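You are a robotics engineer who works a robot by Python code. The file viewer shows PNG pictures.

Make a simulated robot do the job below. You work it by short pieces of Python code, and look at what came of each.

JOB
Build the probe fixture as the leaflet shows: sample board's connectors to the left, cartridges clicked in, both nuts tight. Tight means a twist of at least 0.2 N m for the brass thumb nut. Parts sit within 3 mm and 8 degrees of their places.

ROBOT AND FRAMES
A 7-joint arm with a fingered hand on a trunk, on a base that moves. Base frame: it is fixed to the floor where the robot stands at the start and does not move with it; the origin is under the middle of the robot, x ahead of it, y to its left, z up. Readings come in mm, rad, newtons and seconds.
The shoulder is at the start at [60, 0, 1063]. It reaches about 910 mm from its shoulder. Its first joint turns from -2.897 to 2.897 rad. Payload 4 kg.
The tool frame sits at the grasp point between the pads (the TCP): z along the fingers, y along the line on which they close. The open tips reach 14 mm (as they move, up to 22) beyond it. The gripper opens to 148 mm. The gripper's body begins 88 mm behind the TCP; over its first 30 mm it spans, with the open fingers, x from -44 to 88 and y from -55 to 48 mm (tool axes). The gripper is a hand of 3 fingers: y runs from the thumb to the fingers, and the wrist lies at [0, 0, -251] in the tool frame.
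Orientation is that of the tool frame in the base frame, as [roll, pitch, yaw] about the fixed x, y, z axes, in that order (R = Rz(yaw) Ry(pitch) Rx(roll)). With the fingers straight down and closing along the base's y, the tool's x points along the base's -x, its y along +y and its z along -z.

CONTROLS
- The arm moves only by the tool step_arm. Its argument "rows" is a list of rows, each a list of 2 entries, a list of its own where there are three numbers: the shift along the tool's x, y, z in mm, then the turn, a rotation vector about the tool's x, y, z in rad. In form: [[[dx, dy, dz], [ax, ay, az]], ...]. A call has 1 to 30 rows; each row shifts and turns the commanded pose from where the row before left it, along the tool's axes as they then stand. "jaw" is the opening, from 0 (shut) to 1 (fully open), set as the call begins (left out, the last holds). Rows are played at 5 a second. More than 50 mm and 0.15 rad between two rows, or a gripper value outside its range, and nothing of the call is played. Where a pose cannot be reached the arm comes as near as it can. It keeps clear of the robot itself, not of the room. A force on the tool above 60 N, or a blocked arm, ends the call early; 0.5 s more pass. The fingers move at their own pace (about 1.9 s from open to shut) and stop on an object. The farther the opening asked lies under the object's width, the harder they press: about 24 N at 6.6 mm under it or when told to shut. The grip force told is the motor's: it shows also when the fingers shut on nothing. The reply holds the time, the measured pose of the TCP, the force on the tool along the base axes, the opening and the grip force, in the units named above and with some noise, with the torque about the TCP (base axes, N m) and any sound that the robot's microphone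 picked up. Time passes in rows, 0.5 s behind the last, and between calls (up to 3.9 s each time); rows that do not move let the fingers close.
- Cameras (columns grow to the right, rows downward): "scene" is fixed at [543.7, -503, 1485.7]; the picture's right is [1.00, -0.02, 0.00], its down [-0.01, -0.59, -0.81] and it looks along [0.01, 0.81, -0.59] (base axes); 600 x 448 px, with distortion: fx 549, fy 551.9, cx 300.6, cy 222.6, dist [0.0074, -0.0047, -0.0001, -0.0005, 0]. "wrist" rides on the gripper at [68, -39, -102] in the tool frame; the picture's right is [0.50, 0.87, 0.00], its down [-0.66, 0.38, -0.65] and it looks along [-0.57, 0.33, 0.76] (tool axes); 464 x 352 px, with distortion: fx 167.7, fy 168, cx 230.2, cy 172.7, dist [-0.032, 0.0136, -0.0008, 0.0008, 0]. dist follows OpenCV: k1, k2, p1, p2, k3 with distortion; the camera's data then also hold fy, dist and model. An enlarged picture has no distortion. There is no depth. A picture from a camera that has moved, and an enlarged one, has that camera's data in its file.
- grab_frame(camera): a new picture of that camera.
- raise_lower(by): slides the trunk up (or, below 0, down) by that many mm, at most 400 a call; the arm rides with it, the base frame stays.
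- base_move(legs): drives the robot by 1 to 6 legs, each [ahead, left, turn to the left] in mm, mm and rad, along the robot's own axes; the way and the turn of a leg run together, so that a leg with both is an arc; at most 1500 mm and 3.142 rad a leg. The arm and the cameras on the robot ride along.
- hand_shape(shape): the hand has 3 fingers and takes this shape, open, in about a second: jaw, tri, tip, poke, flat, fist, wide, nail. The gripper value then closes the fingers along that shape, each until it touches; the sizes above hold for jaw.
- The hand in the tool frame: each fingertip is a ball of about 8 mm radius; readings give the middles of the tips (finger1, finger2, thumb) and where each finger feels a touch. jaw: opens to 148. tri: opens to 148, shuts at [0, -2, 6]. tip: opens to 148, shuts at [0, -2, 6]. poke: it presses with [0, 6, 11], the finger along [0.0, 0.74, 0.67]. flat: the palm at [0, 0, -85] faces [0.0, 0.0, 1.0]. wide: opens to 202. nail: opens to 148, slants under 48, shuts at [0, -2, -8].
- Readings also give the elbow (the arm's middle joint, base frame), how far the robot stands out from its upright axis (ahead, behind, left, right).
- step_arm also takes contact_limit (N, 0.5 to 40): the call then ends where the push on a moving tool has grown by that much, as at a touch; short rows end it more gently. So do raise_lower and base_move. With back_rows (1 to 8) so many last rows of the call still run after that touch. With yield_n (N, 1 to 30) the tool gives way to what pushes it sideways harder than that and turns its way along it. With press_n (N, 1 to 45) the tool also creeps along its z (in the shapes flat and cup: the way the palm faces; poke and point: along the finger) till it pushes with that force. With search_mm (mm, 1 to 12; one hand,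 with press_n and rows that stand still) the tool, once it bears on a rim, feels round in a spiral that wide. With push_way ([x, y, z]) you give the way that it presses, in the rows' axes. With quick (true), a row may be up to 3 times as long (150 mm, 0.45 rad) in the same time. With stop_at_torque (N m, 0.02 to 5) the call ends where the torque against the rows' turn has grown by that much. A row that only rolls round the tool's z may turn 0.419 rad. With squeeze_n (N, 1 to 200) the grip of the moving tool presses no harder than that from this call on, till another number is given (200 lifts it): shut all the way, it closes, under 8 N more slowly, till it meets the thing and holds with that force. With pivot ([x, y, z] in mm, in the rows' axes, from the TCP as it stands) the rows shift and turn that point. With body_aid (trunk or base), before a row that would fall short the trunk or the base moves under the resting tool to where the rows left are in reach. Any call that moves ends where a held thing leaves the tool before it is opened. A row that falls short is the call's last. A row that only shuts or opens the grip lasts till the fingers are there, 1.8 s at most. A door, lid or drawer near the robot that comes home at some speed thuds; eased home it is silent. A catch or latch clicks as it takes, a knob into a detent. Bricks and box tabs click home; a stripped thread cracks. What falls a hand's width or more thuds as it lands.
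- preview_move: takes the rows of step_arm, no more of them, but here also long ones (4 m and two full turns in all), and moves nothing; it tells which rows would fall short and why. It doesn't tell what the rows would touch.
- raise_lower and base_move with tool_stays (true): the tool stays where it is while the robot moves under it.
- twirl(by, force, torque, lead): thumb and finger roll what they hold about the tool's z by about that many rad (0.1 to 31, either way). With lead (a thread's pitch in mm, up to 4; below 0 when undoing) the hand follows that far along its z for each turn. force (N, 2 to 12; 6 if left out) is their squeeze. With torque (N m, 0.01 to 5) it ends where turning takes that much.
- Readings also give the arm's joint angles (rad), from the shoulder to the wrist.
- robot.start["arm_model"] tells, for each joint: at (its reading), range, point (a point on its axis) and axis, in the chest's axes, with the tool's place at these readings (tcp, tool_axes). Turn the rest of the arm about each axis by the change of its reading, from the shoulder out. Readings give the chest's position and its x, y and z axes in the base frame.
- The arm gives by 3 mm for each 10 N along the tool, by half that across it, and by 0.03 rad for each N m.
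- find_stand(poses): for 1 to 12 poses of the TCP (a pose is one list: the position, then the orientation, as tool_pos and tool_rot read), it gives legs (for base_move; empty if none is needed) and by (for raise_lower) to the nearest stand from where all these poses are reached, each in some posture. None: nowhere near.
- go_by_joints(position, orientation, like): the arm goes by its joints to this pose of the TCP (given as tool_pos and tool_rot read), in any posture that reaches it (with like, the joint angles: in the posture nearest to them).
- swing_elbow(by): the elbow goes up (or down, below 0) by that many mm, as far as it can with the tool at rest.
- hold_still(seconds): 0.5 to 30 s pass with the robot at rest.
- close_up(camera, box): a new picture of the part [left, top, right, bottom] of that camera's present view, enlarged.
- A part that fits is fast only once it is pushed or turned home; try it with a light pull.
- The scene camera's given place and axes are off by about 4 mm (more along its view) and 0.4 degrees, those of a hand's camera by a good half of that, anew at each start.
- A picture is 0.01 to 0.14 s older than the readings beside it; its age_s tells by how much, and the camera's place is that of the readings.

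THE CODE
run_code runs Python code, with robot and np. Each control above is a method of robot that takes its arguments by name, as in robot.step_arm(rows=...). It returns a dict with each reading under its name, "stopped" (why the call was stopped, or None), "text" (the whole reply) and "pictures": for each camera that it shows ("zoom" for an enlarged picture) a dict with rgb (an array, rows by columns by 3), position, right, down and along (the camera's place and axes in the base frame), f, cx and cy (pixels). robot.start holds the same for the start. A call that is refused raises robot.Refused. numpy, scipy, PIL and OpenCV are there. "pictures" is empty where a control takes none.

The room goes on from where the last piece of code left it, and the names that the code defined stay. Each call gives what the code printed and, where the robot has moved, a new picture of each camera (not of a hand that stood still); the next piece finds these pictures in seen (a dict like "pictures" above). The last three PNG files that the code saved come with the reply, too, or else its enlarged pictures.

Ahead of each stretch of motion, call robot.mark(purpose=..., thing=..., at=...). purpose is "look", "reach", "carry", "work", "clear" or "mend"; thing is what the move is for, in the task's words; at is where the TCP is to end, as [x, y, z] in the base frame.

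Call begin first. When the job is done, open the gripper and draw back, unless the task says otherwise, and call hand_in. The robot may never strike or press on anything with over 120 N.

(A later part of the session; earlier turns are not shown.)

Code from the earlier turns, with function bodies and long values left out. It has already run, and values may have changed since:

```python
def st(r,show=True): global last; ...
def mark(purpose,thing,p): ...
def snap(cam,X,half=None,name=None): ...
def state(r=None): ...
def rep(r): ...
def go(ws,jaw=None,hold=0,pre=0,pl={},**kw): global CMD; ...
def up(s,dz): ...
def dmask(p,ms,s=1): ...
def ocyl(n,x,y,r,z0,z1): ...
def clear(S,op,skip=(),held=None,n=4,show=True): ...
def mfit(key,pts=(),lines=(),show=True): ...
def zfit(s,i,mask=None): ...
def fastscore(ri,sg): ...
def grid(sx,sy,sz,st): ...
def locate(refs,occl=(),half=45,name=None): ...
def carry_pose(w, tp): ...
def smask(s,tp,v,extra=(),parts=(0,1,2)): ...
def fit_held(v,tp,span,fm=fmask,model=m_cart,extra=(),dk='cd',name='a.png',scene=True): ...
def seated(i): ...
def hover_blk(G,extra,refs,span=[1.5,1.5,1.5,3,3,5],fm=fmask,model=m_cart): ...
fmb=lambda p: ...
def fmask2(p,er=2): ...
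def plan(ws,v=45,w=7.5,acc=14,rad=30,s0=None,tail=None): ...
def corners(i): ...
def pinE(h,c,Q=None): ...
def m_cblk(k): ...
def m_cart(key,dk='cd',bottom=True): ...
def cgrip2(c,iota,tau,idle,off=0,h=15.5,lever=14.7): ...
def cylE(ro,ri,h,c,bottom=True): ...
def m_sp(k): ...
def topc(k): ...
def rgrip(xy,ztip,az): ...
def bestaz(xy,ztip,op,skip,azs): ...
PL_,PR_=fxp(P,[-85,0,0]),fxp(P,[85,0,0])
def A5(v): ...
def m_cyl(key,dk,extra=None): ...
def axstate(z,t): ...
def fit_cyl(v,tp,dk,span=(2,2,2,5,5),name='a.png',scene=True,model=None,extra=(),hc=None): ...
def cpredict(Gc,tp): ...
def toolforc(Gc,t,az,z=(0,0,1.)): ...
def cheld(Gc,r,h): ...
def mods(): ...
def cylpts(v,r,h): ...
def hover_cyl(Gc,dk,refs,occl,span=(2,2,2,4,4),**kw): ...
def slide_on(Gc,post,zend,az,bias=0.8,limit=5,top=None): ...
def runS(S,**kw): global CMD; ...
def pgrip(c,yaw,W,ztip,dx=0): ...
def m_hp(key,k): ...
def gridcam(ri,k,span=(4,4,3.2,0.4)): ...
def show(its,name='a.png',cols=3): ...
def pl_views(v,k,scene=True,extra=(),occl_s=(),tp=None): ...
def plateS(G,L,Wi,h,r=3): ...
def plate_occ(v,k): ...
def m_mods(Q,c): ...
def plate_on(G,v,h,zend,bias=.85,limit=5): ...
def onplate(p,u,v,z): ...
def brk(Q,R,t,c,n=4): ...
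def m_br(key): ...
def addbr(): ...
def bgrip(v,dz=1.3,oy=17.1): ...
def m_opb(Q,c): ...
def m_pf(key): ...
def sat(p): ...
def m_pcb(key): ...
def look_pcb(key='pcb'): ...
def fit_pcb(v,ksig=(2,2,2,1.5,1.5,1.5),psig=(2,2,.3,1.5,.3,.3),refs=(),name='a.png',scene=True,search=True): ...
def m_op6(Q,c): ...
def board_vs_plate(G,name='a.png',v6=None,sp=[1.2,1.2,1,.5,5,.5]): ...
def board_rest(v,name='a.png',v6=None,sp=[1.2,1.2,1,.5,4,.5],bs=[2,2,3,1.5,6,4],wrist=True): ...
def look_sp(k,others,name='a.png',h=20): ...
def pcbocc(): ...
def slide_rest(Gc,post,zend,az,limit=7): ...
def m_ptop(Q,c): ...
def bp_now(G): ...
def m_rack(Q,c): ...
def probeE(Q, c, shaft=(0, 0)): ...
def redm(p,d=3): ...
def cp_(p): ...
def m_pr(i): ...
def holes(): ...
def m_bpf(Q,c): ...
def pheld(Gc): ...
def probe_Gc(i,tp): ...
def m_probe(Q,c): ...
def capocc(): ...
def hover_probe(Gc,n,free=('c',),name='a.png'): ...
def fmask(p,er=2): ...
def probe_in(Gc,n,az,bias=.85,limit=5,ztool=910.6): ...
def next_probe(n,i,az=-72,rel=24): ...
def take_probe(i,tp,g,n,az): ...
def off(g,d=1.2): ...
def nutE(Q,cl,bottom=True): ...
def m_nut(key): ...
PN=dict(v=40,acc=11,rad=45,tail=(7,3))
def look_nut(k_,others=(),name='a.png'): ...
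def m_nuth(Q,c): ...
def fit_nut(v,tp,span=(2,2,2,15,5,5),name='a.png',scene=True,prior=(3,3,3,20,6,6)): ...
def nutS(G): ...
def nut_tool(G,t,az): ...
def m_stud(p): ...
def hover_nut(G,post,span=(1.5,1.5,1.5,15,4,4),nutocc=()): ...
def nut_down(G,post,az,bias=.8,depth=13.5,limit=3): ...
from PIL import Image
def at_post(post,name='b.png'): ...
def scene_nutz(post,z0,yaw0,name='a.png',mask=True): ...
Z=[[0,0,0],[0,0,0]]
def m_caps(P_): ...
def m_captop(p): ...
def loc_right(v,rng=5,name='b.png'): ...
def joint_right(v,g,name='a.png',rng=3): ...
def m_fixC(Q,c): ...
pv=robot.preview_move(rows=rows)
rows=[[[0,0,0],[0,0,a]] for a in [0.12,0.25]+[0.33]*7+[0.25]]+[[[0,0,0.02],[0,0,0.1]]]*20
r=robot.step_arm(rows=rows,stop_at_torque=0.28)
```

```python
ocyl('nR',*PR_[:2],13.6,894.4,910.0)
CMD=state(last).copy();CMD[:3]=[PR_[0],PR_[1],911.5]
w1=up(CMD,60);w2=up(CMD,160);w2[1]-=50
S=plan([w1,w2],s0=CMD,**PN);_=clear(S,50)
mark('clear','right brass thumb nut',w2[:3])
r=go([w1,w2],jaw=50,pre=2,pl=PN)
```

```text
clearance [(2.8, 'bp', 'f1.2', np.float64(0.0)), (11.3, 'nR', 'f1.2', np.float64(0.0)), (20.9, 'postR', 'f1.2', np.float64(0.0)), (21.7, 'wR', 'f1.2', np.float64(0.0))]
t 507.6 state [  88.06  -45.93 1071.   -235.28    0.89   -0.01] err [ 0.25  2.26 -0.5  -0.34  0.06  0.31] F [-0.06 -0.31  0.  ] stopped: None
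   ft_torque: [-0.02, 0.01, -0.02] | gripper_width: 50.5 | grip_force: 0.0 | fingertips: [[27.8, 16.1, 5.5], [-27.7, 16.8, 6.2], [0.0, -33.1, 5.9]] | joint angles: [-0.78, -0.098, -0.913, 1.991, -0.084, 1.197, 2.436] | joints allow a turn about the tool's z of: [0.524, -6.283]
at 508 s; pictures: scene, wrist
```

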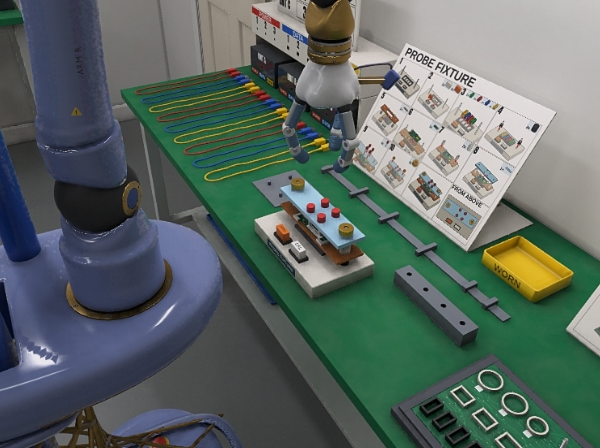

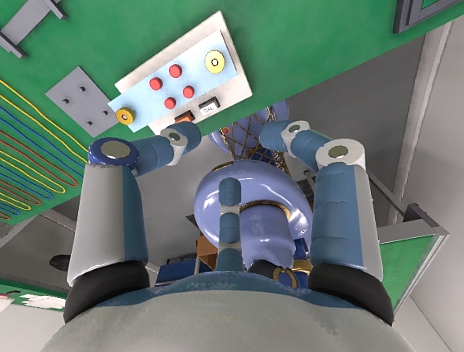

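```python
scene_nutz(PL_,909.9,19.3,name='x.png');scene_nutz(PR_,909.9,17.2,name='x.png')
im=snap('scene',np.r_[5,-15,865],half=105)
Image.fromarray(dmask(im,[],2)).save('a.png')
q=robot.close_up(camera='scene',box=[340,30,570,260])
Image.fromarray(q['pictures']['zoom']['rgb']).resize((1100,1100) if False else None or tuple(2*np.array(q['pictures']['zoom']['rgb'].shape[1::-1]))).save('b.png')
q=robot.close_up(camera='wrist',box=[90,0,270,140])
a=q['pictures']['zoom']['rgb'];Image.fromarray(a[::-1,::-1]).resize((a.shape[1]*2,a.shape[0]*2)).save('c.png')
```

```text
[-82.2   -0.1  910.05  18.84  -0.1   -0.09] 47.130190592031866
[ 87.8    1.82 910.15  18.66  -0.16  -0.16] 51.7508289156386
at 508 s; pictures: a.png, b.png, c.png
```

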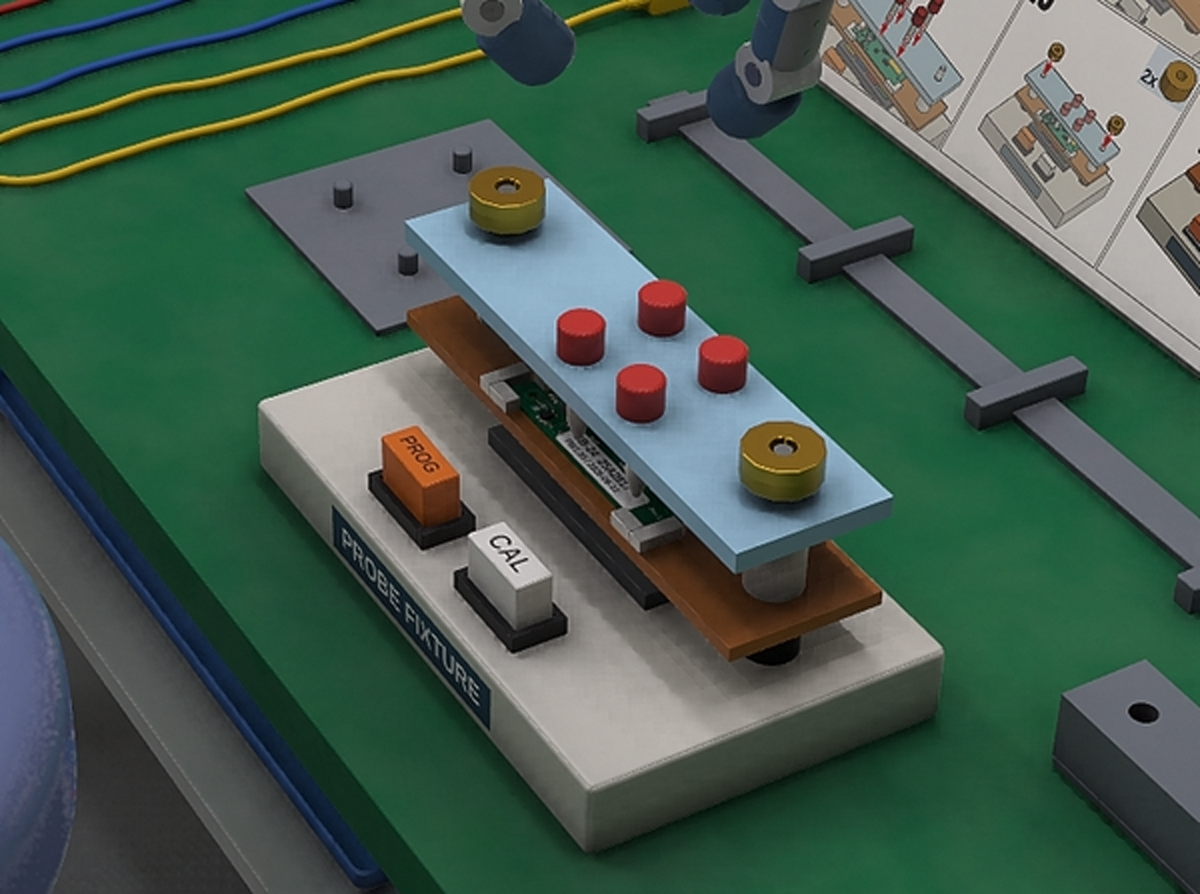

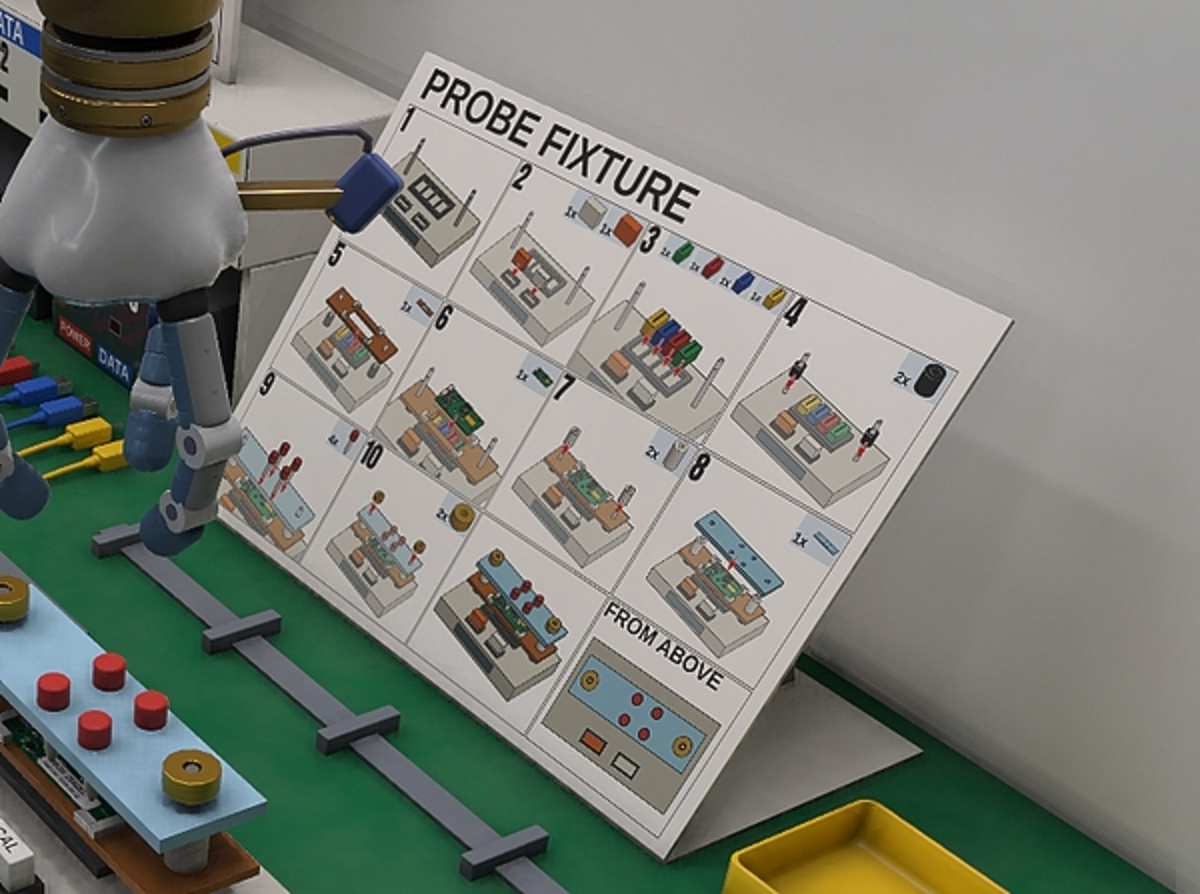

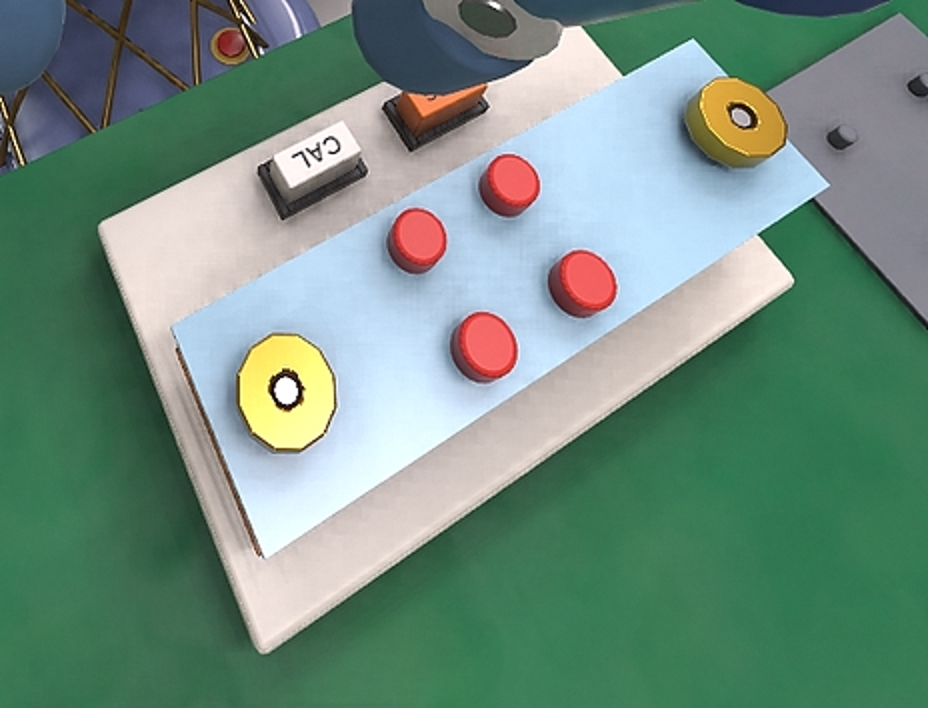

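```python
a=robot.start['pictures']['scene']['rgb'];b=robot.grab_frame(camera='scene')['pictures']['scene']['rgb']
Image.fromarray(np.hstack([a,b])).resize((1800,672)).save('a.png')
```

```text
at 508 s; pictures: a.png
```

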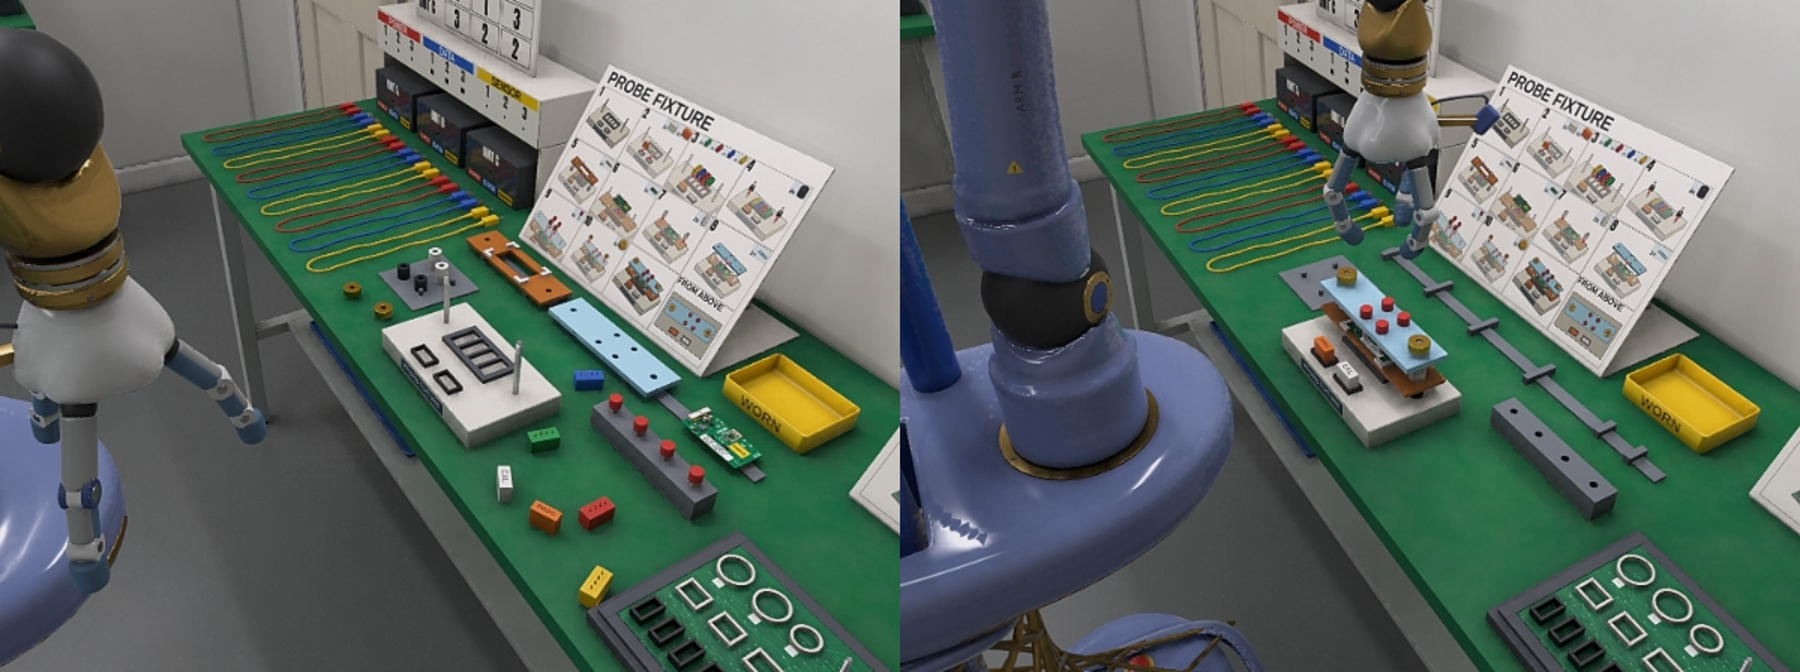

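Request:
hand_in()

```text
Handed in.
```

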